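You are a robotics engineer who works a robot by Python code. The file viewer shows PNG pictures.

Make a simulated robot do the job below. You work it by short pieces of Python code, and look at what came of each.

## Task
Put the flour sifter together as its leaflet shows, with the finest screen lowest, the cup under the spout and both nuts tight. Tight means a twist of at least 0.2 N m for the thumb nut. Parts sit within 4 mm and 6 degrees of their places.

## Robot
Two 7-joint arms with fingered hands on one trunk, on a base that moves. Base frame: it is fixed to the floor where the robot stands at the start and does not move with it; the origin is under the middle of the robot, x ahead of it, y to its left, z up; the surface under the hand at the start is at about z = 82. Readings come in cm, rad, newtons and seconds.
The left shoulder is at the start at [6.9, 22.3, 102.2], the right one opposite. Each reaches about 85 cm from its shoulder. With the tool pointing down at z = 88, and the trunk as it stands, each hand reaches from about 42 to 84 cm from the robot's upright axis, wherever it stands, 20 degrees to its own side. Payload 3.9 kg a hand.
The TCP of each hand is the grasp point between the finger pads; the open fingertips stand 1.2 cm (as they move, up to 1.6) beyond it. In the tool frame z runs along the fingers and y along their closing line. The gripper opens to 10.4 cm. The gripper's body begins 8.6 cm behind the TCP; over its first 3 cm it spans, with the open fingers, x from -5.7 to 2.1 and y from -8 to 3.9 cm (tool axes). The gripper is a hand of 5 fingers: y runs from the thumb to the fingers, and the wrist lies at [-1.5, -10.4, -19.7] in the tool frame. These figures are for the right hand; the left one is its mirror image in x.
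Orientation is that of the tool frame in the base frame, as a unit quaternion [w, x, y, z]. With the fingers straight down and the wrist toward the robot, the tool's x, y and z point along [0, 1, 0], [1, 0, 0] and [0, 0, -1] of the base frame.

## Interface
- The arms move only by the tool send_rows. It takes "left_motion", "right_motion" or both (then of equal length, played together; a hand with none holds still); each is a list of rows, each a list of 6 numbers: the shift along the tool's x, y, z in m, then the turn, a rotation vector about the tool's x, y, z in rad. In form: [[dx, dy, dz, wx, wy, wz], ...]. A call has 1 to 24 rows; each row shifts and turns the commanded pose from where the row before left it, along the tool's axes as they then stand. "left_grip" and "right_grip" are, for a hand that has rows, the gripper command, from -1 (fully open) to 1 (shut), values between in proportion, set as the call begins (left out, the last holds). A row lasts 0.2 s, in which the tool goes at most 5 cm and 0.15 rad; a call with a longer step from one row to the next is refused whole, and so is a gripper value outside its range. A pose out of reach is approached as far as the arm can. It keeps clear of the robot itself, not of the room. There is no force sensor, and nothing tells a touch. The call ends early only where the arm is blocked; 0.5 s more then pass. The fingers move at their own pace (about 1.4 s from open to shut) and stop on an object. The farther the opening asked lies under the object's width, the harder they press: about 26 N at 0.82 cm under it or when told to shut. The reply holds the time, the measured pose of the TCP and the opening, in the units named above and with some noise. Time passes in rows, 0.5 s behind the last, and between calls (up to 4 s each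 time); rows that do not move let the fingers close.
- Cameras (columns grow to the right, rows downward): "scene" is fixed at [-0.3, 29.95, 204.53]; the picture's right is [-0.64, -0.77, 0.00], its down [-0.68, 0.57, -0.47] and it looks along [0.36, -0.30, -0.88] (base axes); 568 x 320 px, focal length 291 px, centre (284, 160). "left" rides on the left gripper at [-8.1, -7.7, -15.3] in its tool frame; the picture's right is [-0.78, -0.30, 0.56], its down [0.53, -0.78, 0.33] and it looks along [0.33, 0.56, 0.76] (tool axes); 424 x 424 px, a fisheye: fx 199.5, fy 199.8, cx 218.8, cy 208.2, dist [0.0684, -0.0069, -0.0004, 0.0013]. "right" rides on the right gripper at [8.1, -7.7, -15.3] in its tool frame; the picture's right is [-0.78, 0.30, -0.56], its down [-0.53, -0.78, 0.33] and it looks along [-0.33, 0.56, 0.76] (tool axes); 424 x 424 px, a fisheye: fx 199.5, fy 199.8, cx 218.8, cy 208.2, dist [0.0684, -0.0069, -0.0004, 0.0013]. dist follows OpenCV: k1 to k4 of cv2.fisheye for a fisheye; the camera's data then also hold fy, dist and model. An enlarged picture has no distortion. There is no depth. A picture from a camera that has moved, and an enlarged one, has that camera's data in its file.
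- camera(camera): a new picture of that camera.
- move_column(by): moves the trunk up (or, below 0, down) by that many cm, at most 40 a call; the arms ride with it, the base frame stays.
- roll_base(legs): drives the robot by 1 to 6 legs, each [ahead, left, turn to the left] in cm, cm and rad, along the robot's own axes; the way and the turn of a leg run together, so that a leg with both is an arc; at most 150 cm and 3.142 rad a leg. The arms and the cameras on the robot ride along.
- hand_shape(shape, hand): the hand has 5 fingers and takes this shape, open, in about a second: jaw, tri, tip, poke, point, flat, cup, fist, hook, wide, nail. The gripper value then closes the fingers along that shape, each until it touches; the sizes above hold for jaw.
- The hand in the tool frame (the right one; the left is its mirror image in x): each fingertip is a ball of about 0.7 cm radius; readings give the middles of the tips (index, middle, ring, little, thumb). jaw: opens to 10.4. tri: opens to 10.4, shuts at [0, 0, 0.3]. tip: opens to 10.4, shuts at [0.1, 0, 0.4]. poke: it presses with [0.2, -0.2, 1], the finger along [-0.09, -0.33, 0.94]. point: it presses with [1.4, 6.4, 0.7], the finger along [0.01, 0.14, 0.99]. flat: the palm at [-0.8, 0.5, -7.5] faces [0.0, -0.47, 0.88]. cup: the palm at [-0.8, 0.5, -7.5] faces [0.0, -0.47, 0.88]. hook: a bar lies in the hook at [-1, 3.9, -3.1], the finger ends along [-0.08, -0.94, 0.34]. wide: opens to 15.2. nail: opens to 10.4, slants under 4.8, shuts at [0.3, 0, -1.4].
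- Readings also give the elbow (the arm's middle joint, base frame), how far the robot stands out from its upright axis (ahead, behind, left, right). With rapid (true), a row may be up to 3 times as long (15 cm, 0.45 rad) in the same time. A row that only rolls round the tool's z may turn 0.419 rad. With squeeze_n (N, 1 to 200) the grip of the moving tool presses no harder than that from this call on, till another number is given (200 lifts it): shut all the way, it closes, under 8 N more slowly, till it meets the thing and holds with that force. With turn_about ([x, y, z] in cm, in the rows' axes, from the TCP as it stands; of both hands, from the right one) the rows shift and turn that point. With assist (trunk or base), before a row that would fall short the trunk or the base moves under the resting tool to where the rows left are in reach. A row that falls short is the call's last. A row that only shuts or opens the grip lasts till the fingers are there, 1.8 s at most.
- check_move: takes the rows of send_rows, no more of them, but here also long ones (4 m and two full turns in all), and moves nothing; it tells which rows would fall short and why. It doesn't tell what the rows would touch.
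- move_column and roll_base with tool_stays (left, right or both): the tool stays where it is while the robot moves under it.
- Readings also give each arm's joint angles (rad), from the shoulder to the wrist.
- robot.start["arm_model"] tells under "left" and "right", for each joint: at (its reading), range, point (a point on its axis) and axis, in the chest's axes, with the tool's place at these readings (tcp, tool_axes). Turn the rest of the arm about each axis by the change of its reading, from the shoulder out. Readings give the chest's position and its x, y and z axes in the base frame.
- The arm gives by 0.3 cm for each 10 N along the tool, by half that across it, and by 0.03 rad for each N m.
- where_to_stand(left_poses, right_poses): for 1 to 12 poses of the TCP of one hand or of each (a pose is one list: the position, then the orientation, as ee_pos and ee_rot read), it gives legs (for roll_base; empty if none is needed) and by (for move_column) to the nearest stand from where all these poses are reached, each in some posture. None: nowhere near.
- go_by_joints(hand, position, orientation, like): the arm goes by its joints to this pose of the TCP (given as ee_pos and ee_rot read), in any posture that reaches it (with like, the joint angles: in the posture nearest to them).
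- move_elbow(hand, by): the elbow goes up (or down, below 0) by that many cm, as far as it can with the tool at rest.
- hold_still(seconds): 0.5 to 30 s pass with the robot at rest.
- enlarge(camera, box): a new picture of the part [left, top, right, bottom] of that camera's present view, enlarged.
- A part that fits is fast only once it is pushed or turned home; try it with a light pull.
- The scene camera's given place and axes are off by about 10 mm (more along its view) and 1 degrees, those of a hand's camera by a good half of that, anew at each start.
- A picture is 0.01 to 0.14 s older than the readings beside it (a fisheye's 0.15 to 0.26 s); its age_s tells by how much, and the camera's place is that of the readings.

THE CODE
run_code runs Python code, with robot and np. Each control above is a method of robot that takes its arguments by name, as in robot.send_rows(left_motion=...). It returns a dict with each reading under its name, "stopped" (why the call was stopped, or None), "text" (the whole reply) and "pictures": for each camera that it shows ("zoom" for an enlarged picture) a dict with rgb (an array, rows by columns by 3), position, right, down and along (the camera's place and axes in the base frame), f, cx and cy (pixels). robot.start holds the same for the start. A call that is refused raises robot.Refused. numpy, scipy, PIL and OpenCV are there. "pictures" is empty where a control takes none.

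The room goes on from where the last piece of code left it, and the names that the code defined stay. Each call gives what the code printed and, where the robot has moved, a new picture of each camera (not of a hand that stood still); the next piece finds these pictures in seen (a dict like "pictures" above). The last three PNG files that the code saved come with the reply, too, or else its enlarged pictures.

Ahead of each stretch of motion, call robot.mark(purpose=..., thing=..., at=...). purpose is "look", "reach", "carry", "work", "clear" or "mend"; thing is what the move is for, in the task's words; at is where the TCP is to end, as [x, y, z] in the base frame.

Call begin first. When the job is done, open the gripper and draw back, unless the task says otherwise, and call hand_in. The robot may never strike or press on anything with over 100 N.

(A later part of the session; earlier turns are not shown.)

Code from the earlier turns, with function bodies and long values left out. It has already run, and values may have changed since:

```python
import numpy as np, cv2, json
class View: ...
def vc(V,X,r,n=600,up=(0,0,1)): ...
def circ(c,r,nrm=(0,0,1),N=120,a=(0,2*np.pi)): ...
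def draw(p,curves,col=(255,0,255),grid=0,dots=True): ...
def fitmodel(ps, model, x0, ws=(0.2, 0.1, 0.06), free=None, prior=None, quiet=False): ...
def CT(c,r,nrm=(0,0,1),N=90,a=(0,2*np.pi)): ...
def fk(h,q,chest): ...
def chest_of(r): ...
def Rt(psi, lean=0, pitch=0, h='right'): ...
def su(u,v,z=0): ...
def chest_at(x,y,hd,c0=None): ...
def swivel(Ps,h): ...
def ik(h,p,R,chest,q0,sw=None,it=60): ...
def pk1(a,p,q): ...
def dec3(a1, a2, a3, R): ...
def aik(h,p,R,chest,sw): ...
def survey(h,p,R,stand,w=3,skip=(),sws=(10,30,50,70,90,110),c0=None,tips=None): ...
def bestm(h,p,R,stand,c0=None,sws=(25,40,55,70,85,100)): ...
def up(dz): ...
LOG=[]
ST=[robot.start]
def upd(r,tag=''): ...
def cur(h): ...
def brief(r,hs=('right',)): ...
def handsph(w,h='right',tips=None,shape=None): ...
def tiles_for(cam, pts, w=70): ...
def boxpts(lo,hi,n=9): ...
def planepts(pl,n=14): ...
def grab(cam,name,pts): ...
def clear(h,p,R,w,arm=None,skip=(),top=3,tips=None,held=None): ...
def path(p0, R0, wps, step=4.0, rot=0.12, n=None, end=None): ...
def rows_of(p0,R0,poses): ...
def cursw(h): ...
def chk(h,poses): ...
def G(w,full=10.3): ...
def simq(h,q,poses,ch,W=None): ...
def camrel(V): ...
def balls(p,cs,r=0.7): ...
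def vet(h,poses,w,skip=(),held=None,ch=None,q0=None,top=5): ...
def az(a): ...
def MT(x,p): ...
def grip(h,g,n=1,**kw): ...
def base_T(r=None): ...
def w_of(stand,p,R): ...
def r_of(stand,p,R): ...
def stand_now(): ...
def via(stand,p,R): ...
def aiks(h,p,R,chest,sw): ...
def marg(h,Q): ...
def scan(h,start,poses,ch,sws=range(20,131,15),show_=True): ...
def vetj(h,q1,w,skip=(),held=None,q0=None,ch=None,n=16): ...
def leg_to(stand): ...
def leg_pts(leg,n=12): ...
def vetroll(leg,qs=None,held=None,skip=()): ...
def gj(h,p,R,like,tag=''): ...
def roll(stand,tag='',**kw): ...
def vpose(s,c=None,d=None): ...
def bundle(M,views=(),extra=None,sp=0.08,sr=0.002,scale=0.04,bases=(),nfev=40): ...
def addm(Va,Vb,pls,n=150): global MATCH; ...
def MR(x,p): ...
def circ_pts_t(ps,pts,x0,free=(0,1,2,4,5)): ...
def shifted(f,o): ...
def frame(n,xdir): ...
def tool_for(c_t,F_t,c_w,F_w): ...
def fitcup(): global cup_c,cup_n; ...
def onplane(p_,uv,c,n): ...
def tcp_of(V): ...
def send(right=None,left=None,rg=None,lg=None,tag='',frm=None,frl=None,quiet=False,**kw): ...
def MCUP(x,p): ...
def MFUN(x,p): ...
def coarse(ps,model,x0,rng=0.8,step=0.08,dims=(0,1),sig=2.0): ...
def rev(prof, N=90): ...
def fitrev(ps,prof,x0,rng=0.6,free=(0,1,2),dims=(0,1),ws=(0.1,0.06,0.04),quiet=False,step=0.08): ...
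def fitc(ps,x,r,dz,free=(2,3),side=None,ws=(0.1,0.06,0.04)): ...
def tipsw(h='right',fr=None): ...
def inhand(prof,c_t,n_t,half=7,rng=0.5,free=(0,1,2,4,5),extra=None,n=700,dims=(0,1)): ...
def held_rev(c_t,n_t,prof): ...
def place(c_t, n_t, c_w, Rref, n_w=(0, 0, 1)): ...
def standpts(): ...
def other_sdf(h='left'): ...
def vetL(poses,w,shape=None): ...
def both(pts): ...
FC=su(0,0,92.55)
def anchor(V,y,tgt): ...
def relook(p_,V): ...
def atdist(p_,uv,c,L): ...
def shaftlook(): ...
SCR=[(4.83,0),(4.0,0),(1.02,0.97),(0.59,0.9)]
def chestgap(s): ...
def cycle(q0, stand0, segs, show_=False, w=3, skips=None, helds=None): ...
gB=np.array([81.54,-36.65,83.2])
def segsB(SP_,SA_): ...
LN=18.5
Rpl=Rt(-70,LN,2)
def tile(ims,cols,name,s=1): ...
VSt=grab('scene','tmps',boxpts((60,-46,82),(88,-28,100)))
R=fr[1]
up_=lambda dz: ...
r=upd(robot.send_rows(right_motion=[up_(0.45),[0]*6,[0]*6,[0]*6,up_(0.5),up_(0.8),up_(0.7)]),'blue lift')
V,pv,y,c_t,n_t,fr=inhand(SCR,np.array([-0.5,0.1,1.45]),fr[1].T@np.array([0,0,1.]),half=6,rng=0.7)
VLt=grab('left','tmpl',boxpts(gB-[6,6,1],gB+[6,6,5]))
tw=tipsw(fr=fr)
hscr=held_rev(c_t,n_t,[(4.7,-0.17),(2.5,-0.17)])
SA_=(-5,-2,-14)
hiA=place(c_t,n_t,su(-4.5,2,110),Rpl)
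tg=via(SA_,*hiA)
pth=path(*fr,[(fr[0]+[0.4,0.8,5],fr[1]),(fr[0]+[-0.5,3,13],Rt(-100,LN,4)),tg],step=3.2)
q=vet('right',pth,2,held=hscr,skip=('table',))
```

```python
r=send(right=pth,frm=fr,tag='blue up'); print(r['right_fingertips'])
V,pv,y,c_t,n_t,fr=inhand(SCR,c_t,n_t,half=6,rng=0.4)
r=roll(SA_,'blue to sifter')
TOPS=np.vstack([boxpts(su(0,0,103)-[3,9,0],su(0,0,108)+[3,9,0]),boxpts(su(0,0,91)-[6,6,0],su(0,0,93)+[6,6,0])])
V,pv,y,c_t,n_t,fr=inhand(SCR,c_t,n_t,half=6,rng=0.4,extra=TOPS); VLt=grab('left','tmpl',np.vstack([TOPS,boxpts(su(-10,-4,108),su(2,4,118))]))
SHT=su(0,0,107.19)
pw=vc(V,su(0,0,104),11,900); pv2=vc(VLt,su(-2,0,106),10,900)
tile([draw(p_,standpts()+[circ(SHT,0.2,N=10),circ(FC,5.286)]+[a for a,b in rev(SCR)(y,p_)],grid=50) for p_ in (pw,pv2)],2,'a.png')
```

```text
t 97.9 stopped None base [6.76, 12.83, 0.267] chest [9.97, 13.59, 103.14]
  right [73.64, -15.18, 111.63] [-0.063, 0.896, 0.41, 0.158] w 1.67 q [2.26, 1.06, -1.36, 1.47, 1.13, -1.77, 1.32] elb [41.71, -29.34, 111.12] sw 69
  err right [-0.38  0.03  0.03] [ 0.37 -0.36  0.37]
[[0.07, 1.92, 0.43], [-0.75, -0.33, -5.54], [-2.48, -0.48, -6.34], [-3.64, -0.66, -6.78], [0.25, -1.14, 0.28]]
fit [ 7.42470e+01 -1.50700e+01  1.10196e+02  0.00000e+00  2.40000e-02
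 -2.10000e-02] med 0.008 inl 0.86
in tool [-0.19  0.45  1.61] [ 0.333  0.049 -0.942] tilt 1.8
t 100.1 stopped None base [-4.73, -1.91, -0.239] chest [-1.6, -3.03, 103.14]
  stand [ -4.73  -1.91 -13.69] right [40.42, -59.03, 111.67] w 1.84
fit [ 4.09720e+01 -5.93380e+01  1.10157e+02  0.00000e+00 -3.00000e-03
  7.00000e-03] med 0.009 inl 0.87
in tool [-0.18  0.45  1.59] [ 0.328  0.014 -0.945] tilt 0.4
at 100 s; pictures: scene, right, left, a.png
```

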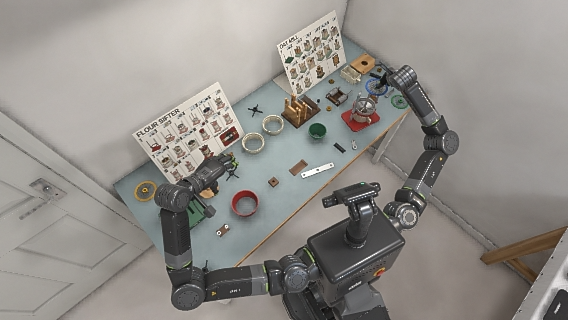

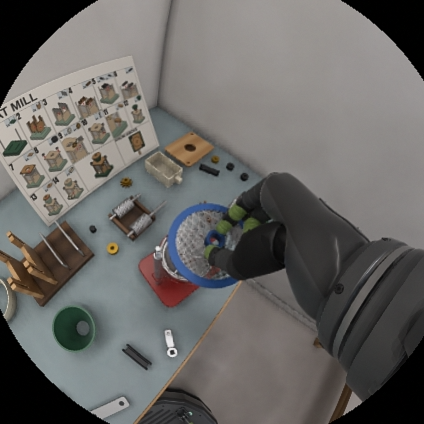

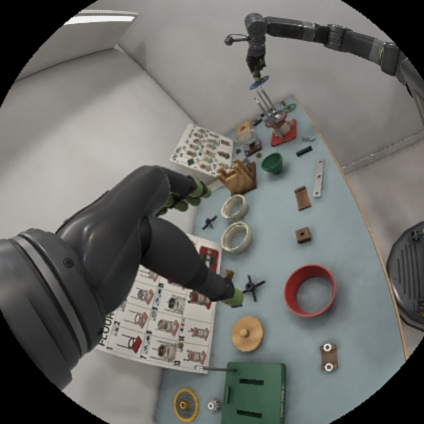

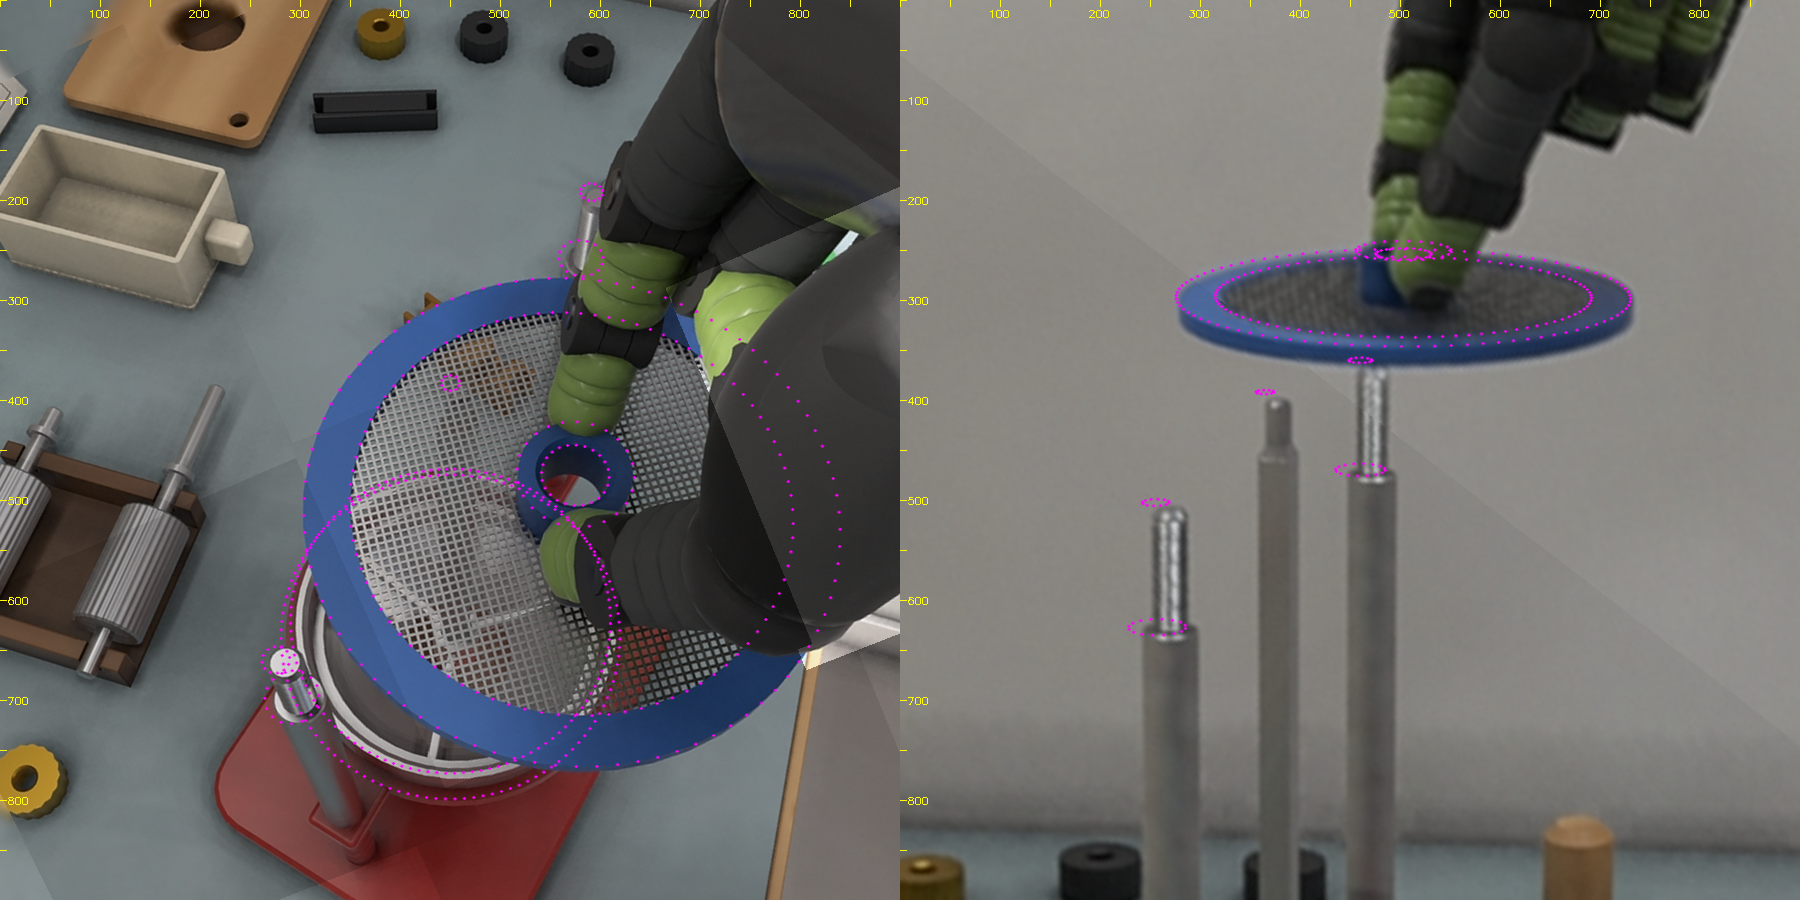

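```python
def anchor_asm(V,rim=(92.55,5.286),side=None,posts=(7,-7),ztop=106.4,quiet=False,rng=0.4):
    # shift the view so that the post tips and the top rim fall on their known places
    def m(x,p):
        o=[]
        if p['kind']=='rim':
            c=su(0,0,rim[0])+x[:3]
            if side is None: o.append(CT(c,rim[1],N=120))
            else: o.append(CT(c,rim[1],N=80,a=np.radians(side)))
        else:
            c=su(0,p['kind'],ztop)+x[:3]; v=p['position']-c; a0=np.arctan2(v[1],v[0])
            o.append(CT(c,0.305,N=40)); 
        return o
    ps=[]
    for v in posts: p_=vc(V,su(0,v,ztop),1.3,260); p_['kind']=v; ps.append(p_)
    if rim: p_=vc(V,su(0,0,rim[0]),7,700); p_['kind']='rim'; ps.append(p_)
    x=coarse(ps,m,np.zeros(3),rng,0.05,sig=2.5)
    x=fitmodel(ps,m,x,(0.08,0.05,0.03),prior=lambda x:np.array([x[2]*0.3]),quiet=quiet)
    ims=[draw(p_,[a for a,b in m(x,p_)]) for p_ in ps]
    V.d=V.d.copy(); V.d[:3]-=x; return [cv2.resize(i,(450,450)) for i in ims]
ims=anchor_asm(V,side=(20,150),posts=(7,)); fr=tcp_of(V)
pz=vc(V,SHT,1.5,450); ims.append(draw(pz,[circ(SHT,0.3,N=16)])); tile(ims,3,'a.png'); print('screen now',fr[0]+fr[1]@c_t)
```

```text
fit [-0.249  0.112  0.158] med 0.008 inl 0.84
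screen now [ 41.22087395 -59.44972916 109.99872746]
at 100 s; pictures: a.png
```

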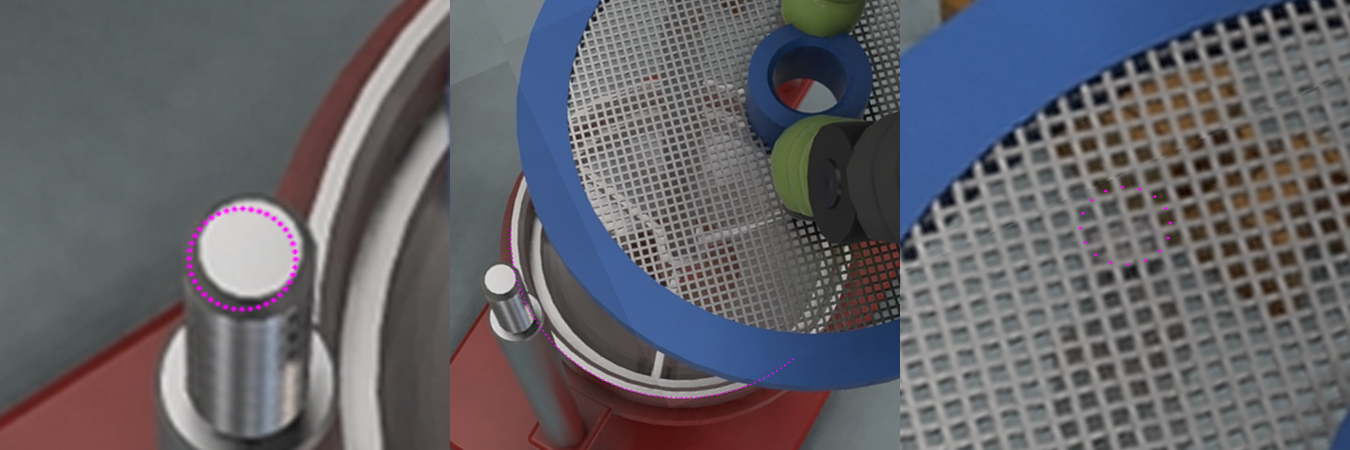

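```python
V.d[:3]-=0.06*np.array([0.3,-0.95,0])*0.5; fr=tcp_of(V)
w1=place(c_t,n_t,su(0,0,108.6),fr[1]); w2=place(c_t,n_t,su(0,0,106.75),fr[1])
pth=path(*fr,[w1],step=1.6)+path(*w1,[w2],step=0.7); r=send(right=pth,frm=fr,tag='blue on tip'); print(r['right_fingertips'])
def lookasm(prof,half=6,rng=0.4):
    global V,pv,y,c_t,n_t,fr,VLt
    V,pv,y,c_t,n_t,fr=inhand(prof,c_t,n_t,half=half,rng=rng,extra=TOPS); VLt=grab('left','tmpl',np.vstack([TOPS,boxpts(su(-10,-4,y[2]-2),su(4,4,y[2]+12))]))
lookasm(SCR)
pz=vc(V,y[:3]+[0,0,0.7],2,700); pv2=vc(VLt,su(-1,0,y[2]),8,700)
tile([draw(p_,[circ(SHT,0.2,N=10)]+[a for a,b in rev(SCR)(y,p_)],grid=50) for p_ in (pz,pv2)],2,'a.png')
```

```text
t 102.4 stopped None base [-4.73, -1.91, -0.239] chest [-1.55, -3.0, 103.14]
  right [43.77, -62.22, 108.54] [-0.02, 0.971, 0.172, 0.165] w 1.85 q [2.17, 1.03, -1.36, 1.35, 1.09, -1.65, 1.27] elb [7.02, -55.8, 109.93] sw 71
  err right [-0.16  0.01  0.23] [-0.2  -0.05  0.14]
[[0.06, 1.82, 0.29], [-0.75, -0.33, -5.54], [-2.48, -0.48, -6.34], [-3.64, -0.66, -6.78], [0.25, -1.14, 0.28]]
fit [ 4.41830e+01 -6.23050e+01  1.07058e+02  0.00000e+00  9.00000e-03
  4.00000e-03] med 0.008 inl 0.86
in tool [-0.18  0.44  1.58] [ 0.336  0.018 -0.942] tilt 0.6
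at 102 s; pictures: scene, right, a.png
```

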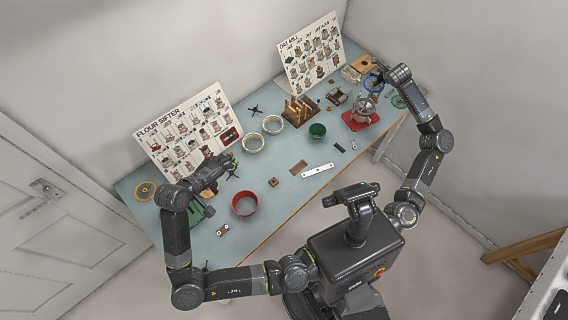

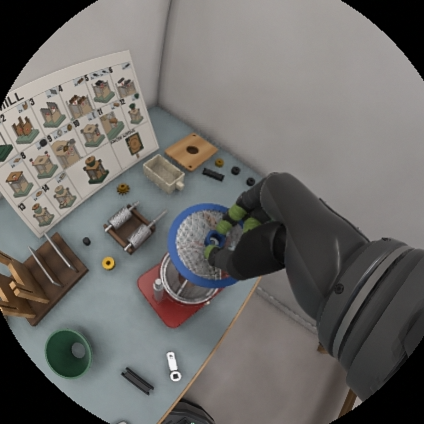

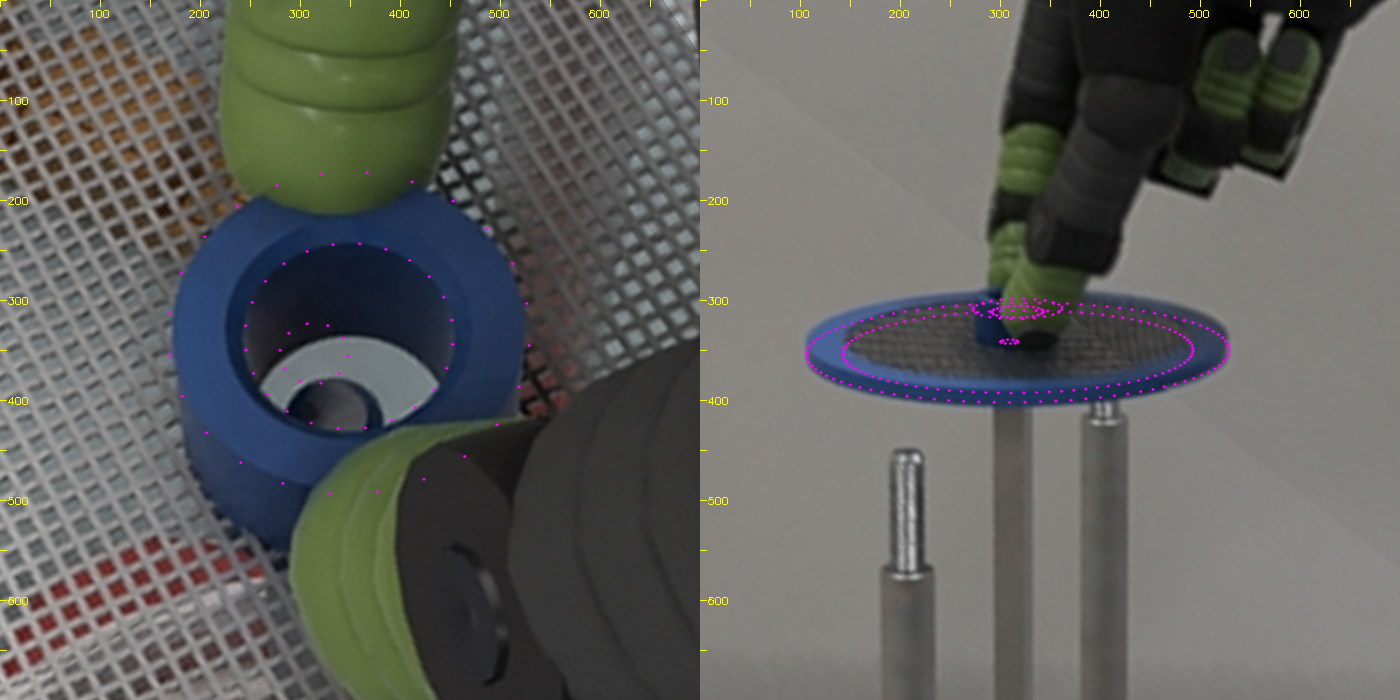

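```python
def hdir(v): v=np.array([v[0],v[1],0.]); return v/np.linalg.norm(v)
sh=-0.09*hdir(pz['right'])-0.06*hdir(pz['along'])
c0=y[:3]+sh; w1=place(c_t,n_t,c0-[0,0,0.4],fr[1]); w2=place(c_t,n_t,c0-[0,0,3],fr[1]); w3=place(c_t,n_t,c0-[0,0,13.6],fr[1])
pth=path(*fr,[w1])+path(*w1,[w2],step=0.9)+path(*w2,[w3],step=2.2); r=send(right=pth,frm=fr,tag='blue slide'); print(r['right_fingertips'])
lookasm(SCR); ims=anchor_asm(V,side=(20,200),posts=())
pw=vc(V,y[:3],7,800); pv2=vc(VLt,su(-2,0,100),11,800); fr=tcp_of(V); print('screen',fr[0]+fr[1]@c_t-su(0,0,91.8))
tile([draw(pw,[circ(FC,5.286),circ(fr[0]+fr[1]@c_t,4.83)],grid=50),pv2],2,'a.png')
```

```text
t 105.5 stopped None base [-4.73, -1.91, -0.239] chest [-1.57, -3.0, 103.16]
  right [43.75, -62.0, 94.69] [-0.023, 0.97, 0.172, 0.168] w 1.85 q [1.91, 1.19, -1.42, 1.59, 1.03, -1.42, 1.48] elb [3.8, -57.8, 104.71] sw 81
  err right [-0.01 -0.08 -0.31] [0.22 0.19 0.17]
[[0.06, 1.82, 0.29], [-0.75, -0.33, -5.54], [-2.48, -0.48, -6.34], [-3.64, -0.66, -6.78], [0.25, -1.14, 0.28]]
fit [ 4.4281e+01 -6.2244e+01  9.3325e+01  0.0000e+00  0.0000e+00  1.0000e-03] med 0.008 inl 0.83
in tool [-0.19  0.45  1.6 ] [ 0.332  0.014 -0.943] tilt 0.0
fit [-0.154  0.215 -0.008] med 0.005 inl 0.89
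screen [0.00970514 0.09026123 1.53282494]
at 106 s; pictures: scene, right, a.png
```

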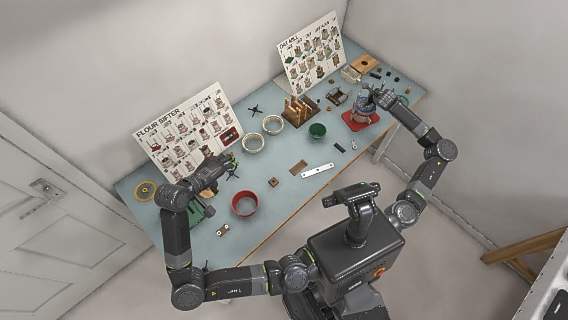

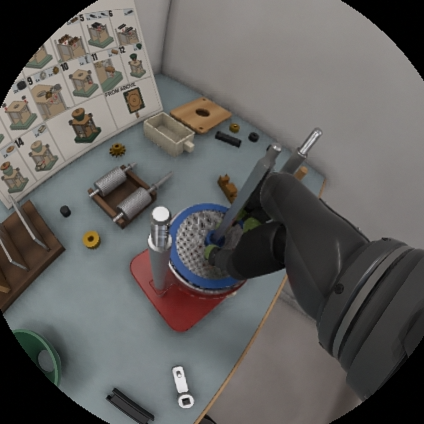

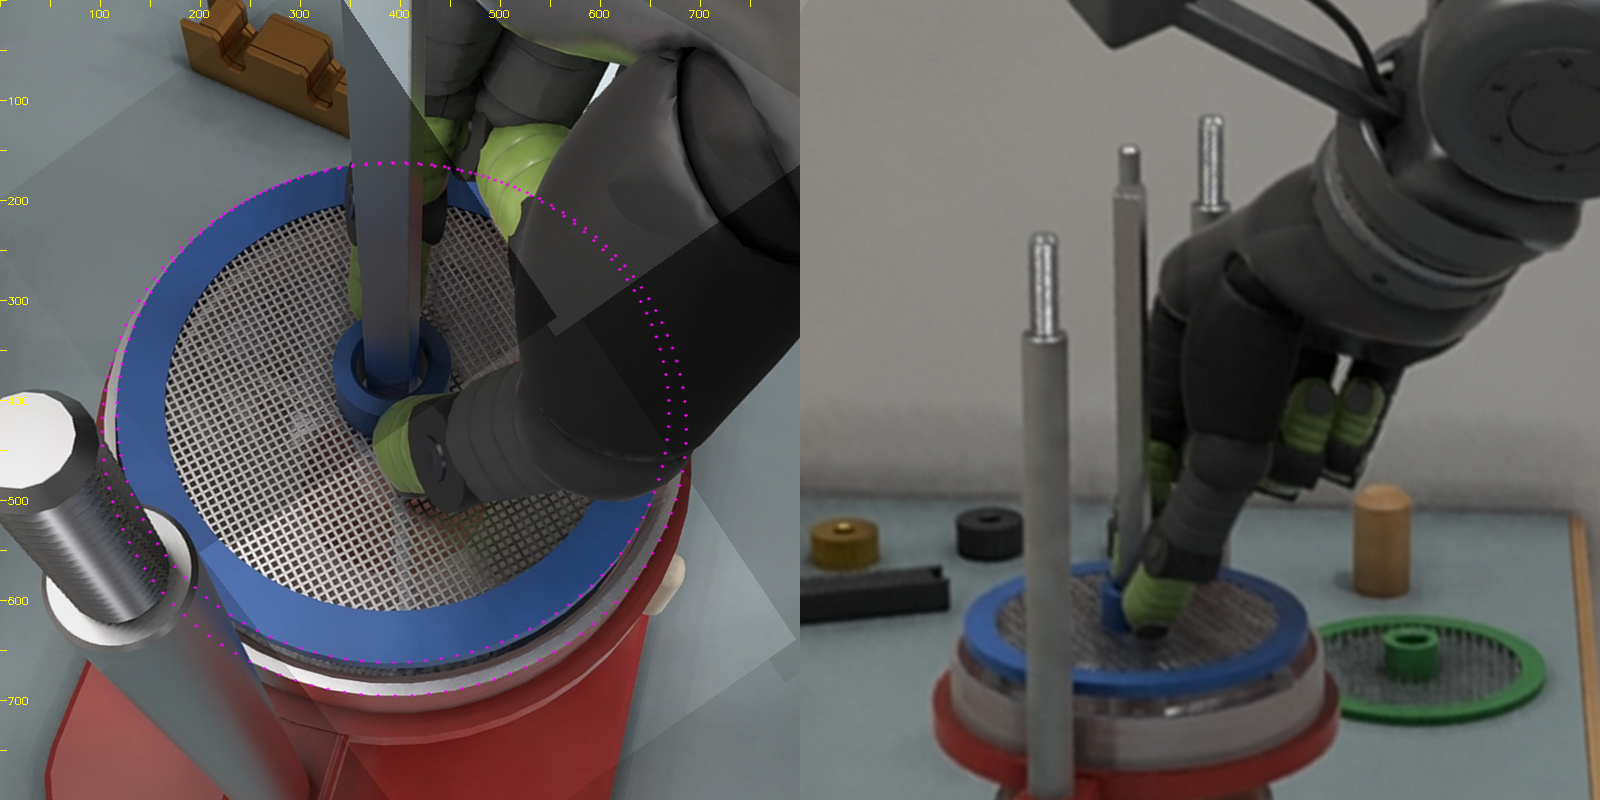

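```python
g=fr[0]+[0,-0.06,-1.72]; r=send(right=path(*fr,[(g,fr[1])],step=0.6),frm=fr,tag='blue seat'); print(r['right_fingertips'])
lookasm(SCR); ims=anchor_asm(V,side=(20,200),posts=()); fr=tcp_of(V); print('screen',fr[0]+fr[1]@c_t-su(0,0,91.8))
pw=vc(V,y[:3],7,800); pv2=vc(VLt,su(0,0,92),7,800)
tile([draw(pw,[circ(FC,5.286),circ(fr[0]+fr[1]@c_t,4.83)],grid=50),pv2],2,'a.png')
```

```text
t 107.1 stopped None base [-4.73, -1.92, -0.239] chest [-1.71, -2.97, 103.2]
  right [43.61, -61.83, 93.62] [-0.022, 0.97, 0.171, 0.171] w 1.7 q [1.92, 1.2, -1.48, 1.61, 1.02, -1.38, 1.51] elb [3.11, -57.94, 104.67] sw 83
  err right [-0.33  0.36  0.45] [ 0.1  -0.44 -0.04]
[[0.03, 1.97, 0.51], [-0.8, -0.23, -5.84], [-2.49, -0.39, -6.38], [-3.57, -0.57, -7.0], [0.36, -0.87, 0.23]]
fit [ 4.4394e+01 -6.2329e+01  9.2197e+01  0.0000e+00  3.0000e-03 -9.0000e-03] med 0.014 inl 0.74
in tool [-0.13  0.63  1.54] [ 0.339  0.028 -0.941] tilt 0.5
fit [-0.046  0.236 -0.035] med 0.006 inl 0.93
screen [ 0.01500862 -0.01564735  0.43207521]
at 107 s; pictures: scene, right, a.png
```

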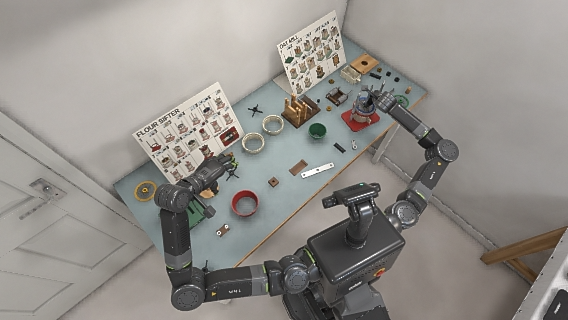

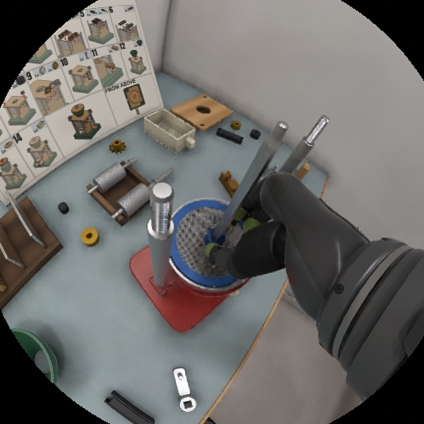

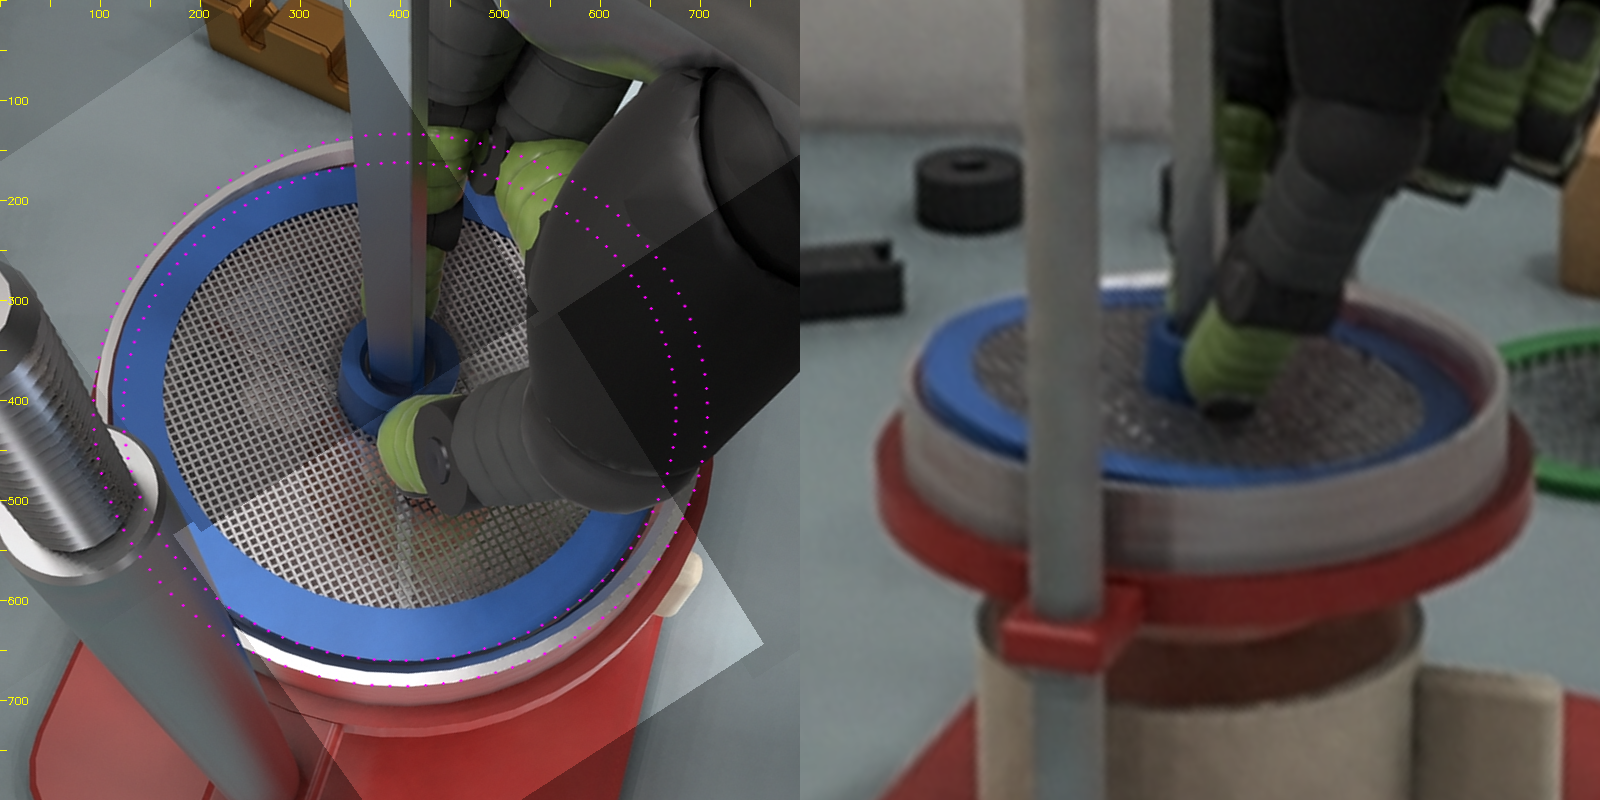

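```python
ys=circ_pts_t([pw],[[(112,400),(130,305),(190,222),(290,170),(140,520),(400,660),(300,647),(520,632),(600,570),(645,512)]],list(su(0,0,92.2))+[4.83,-0.1,0])
ys=fitmodel([pw],rev(SCR[:3]),list(ys[:3])+[0]+list(ys[4:6]),(0.06,0.04),free=[0,1,2,4,5]); print(ys[:3]-su(0,0,91.8),np.degrees(np.arctan(np.hypot(*ys[4:6]))))
pz=vc(V,su(4.8,1,92.3),1.6,600); pz2=vc(VLt,su(4.6,0,92.3),2,600); pz3=vc(V,su(-3.6,3.4,92.3),1.6,600)
tile([draw(pw,[a for a,b in rev(SCR)(ys,pw)])[100:700,100:700],pz,pz2,pz3],2,'a.png')
```

```text
circ [ 4.4591e+01 -6.2530e+01  9.2407e+01  4.8300e+00 -4.8000e-02  1.9000e-02] rms px 1.73
fit [ 4.4598e+01 -6.2509e+01  9.2466e+01  0.0000e+00 -4.6000e-02  6.0000e-03] med 0.014 inl 0.71
[0.17312359 0.04100248 0.66566279] 2.669468583572177
at 107 s; pictures: a.png
```

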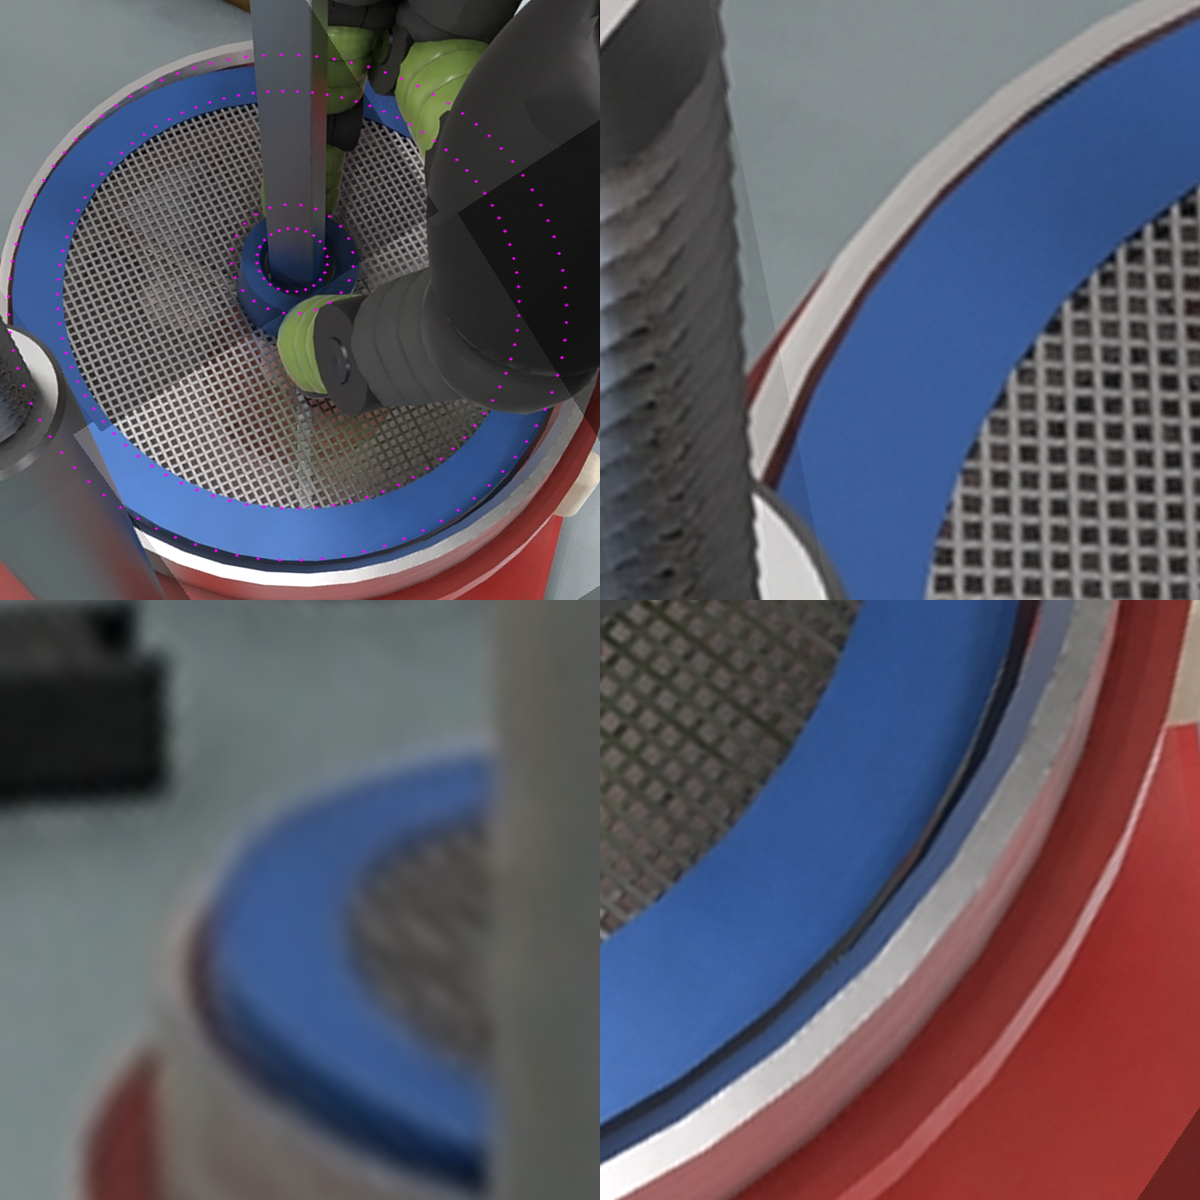

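```python
import inspect
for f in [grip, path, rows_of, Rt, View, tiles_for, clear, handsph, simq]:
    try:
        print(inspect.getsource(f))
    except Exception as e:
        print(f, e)
print(cur('right'), ST[0]['right_width'], ST[0]['right_fingertips'])
V,VLt,fr=both(np.vstack([TOPS,boxpts(su(-7,-7,90),su(7,7,97))]))
print(fr)
tile([vc(V,su(0,0,92.5),7,900),vc(VLt,su(0,0,92.5),7,900)],2,'a.png')
```

```text
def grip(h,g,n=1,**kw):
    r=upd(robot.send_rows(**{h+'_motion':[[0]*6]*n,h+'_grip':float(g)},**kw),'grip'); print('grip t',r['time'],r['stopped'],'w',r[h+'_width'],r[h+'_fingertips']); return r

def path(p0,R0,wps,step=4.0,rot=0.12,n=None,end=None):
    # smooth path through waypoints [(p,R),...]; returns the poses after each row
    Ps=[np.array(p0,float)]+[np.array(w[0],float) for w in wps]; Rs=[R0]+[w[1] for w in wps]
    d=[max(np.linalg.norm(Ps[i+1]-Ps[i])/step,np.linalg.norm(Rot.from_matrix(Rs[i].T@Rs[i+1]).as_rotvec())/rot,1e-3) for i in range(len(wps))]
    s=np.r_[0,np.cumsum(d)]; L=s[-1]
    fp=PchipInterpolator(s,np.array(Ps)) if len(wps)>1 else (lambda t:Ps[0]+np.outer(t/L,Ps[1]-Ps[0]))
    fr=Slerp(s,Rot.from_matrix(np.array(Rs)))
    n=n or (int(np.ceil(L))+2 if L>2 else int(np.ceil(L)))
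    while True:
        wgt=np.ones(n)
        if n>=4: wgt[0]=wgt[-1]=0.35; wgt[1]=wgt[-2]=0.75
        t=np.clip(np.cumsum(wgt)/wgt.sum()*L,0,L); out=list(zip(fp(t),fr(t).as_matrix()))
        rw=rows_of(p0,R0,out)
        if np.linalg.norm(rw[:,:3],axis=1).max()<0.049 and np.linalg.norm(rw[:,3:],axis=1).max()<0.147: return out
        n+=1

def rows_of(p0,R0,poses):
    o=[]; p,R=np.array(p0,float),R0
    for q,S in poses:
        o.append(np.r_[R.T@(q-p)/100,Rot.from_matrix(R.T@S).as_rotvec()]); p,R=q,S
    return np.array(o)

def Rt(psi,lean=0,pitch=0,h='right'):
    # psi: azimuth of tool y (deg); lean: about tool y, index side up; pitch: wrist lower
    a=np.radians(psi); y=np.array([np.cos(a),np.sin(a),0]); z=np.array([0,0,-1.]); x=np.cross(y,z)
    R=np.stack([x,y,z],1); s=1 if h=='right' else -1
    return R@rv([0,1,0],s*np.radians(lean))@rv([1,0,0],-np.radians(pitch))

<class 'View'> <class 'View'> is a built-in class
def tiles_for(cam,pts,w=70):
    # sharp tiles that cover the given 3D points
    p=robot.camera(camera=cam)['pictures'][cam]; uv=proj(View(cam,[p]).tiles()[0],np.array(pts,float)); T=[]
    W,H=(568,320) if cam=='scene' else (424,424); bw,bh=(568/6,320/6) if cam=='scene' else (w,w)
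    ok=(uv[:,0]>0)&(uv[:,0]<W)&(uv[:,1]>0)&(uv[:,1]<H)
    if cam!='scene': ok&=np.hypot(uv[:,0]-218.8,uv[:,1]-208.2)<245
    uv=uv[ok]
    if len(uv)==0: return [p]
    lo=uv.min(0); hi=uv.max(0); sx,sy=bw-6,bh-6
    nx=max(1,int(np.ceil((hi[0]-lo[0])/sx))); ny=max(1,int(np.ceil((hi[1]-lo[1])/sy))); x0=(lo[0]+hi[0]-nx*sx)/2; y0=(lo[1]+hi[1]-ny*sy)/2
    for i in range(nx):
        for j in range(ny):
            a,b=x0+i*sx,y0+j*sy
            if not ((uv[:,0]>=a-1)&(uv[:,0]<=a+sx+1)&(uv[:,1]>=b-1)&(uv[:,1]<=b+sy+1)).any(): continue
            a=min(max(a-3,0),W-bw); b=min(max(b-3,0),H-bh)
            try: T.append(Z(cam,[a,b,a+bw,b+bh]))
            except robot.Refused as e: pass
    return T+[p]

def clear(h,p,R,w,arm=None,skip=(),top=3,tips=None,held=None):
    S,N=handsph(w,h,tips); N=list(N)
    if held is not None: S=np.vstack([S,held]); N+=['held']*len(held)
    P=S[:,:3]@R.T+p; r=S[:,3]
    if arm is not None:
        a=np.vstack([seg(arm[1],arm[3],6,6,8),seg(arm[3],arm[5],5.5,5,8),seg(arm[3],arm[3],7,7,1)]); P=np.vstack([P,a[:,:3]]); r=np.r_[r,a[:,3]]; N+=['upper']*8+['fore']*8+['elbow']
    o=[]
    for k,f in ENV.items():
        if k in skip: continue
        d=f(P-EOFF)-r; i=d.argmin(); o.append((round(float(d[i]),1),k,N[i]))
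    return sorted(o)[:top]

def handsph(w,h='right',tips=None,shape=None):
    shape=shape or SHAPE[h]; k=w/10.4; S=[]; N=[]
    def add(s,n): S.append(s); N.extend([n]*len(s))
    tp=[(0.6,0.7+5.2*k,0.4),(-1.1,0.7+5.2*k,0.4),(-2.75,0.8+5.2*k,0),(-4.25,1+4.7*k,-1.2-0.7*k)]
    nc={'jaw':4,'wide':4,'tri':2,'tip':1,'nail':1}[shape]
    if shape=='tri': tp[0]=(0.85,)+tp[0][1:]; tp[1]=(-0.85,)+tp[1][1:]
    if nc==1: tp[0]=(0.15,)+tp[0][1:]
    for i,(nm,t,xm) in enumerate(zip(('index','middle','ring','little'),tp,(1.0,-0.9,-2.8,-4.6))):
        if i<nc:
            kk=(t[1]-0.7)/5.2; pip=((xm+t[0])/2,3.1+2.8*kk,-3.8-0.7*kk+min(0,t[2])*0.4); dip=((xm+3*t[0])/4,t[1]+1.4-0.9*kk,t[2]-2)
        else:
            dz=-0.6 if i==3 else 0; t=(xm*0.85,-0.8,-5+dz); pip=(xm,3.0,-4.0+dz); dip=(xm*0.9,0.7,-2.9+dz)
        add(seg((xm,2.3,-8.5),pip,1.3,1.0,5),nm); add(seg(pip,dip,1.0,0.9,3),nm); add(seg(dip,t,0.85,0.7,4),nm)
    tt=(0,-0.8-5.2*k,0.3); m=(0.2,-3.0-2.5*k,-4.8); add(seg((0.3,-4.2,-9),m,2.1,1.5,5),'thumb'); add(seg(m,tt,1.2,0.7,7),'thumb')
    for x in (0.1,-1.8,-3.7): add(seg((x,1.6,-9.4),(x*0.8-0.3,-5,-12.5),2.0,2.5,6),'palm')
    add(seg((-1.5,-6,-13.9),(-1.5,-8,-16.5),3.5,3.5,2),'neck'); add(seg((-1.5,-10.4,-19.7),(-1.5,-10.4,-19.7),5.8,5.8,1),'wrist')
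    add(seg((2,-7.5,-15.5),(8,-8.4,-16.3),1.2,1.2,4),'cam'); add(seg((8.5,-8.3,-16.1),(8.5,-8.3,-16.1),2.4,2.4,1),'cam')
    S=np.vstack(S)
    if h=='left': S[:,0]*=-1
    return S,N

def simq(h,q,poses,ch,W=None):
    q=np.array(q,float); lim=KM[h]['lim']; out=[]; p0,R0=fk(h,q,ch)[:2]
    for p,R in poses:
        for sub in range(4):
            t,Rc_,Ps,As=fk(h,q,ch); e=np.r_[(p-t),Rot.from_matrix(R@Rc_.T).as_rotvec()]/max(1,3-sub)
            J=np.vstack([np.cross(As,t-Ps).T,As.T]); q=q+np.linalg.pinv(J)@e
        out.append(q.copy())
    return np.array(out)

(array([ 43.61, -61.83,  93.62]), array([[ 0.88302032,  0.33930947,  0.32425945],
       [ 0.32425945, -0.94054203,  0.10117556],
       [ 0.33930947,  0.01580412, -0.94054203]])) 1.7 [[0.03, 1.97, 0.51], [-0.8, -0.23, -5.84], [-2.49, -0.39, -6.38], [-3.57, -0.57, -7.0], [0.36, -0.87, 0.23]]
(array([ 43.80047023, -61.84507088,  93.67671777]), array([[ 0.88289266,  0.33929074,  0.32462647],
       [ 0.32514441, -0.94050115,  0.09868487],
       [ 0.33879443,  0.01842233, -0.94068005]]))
at 107 s; pictures: a.png
```

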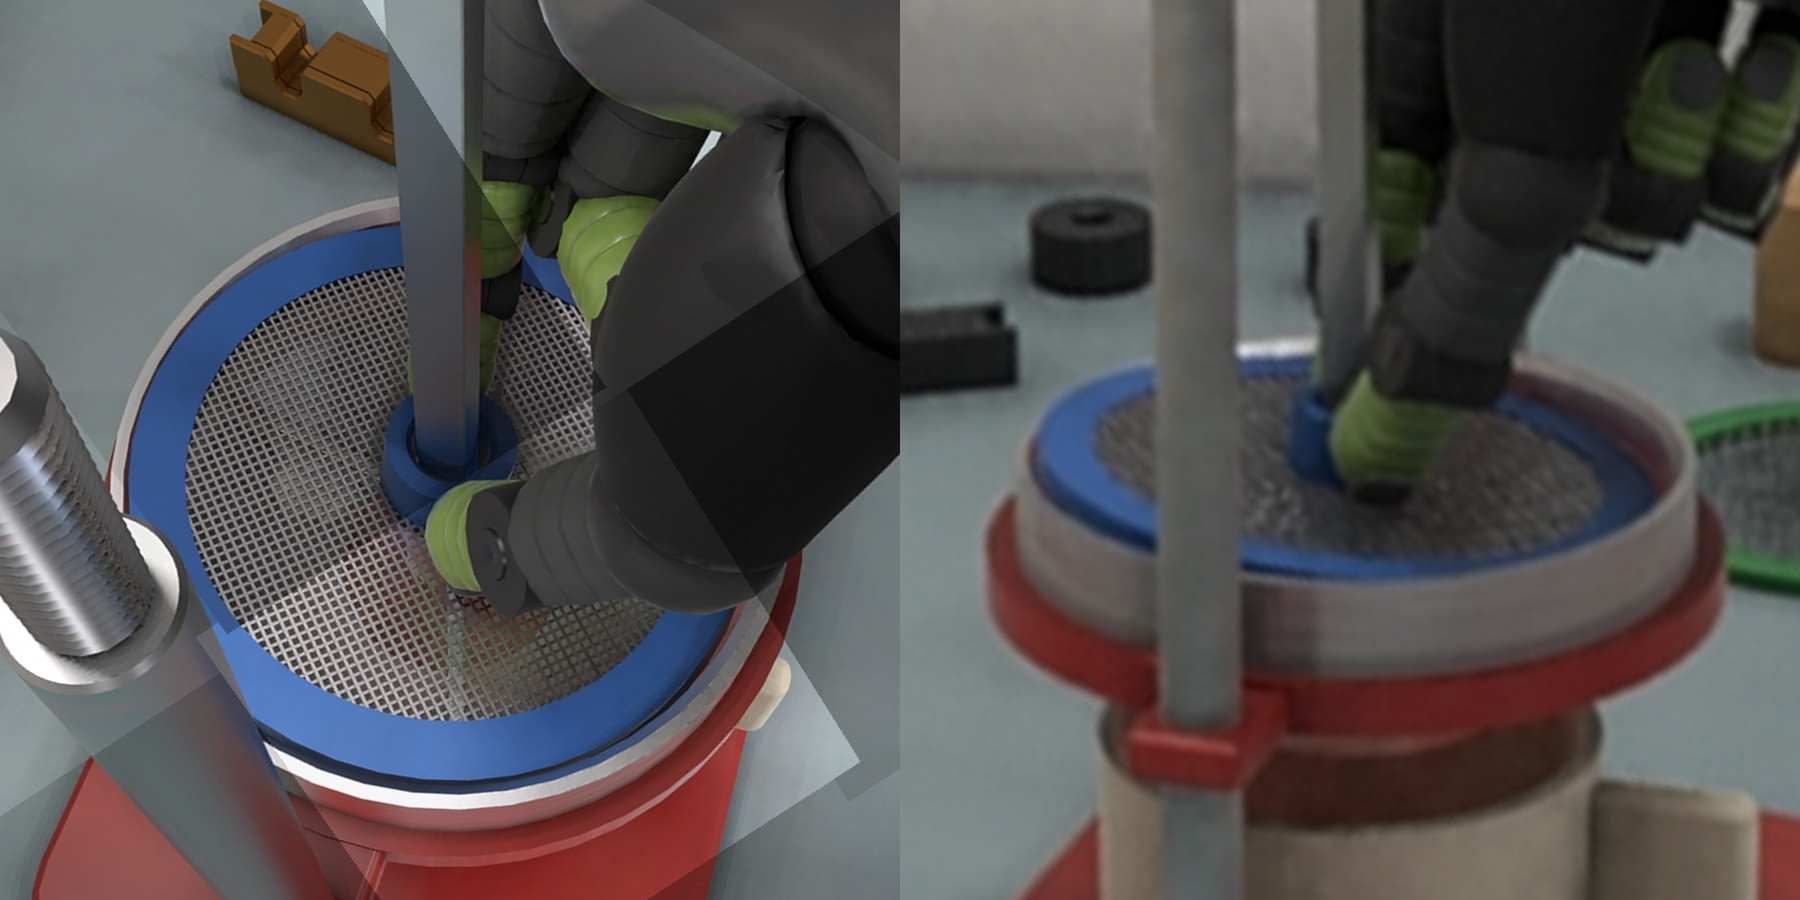

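```python
p,R=cur('right')
robot.mark(purpose='mend',thing='blue screen',at=[float(v) for v in p+[-0.16,-0.04,-0.5]])
r=send(right=[(p+[-0.03,0,0.55],R),(p+[-0.16,-0.04,0.7],R)],frm=(p,R),tag='unload')
V,VLt,fr=both(np.vstack([TOPS,boxpts(su(-7,-7,90),su(7,7,97))]))
print(fr[0])
tile([vc(V,su(0,0,92.5),7,900),vc(VLt,su(0,0,92.5),7,900)],2,'a.png')
```

```text
t 108.1 stopped None base [-4.73, -1.91, -0.239] chest [-1.4, -3.09, 103.08]
  right [43.6, -62.02, 93.74] [-0.023, 0.97, 0.171, 0.168] w 1.59 q [1.93, 1.2, -1.48, 1.61, 1.03, -1.39, 1.5] elb [3.08, -57.66, 104.63] sw 82
  err right [ 0.15 -0.15 -0.58] [0.05 0.35 0.03]
[ 43.60746715 -61.89314362  93.83917   ]
at 108 s; pictures: scene, a.png
```

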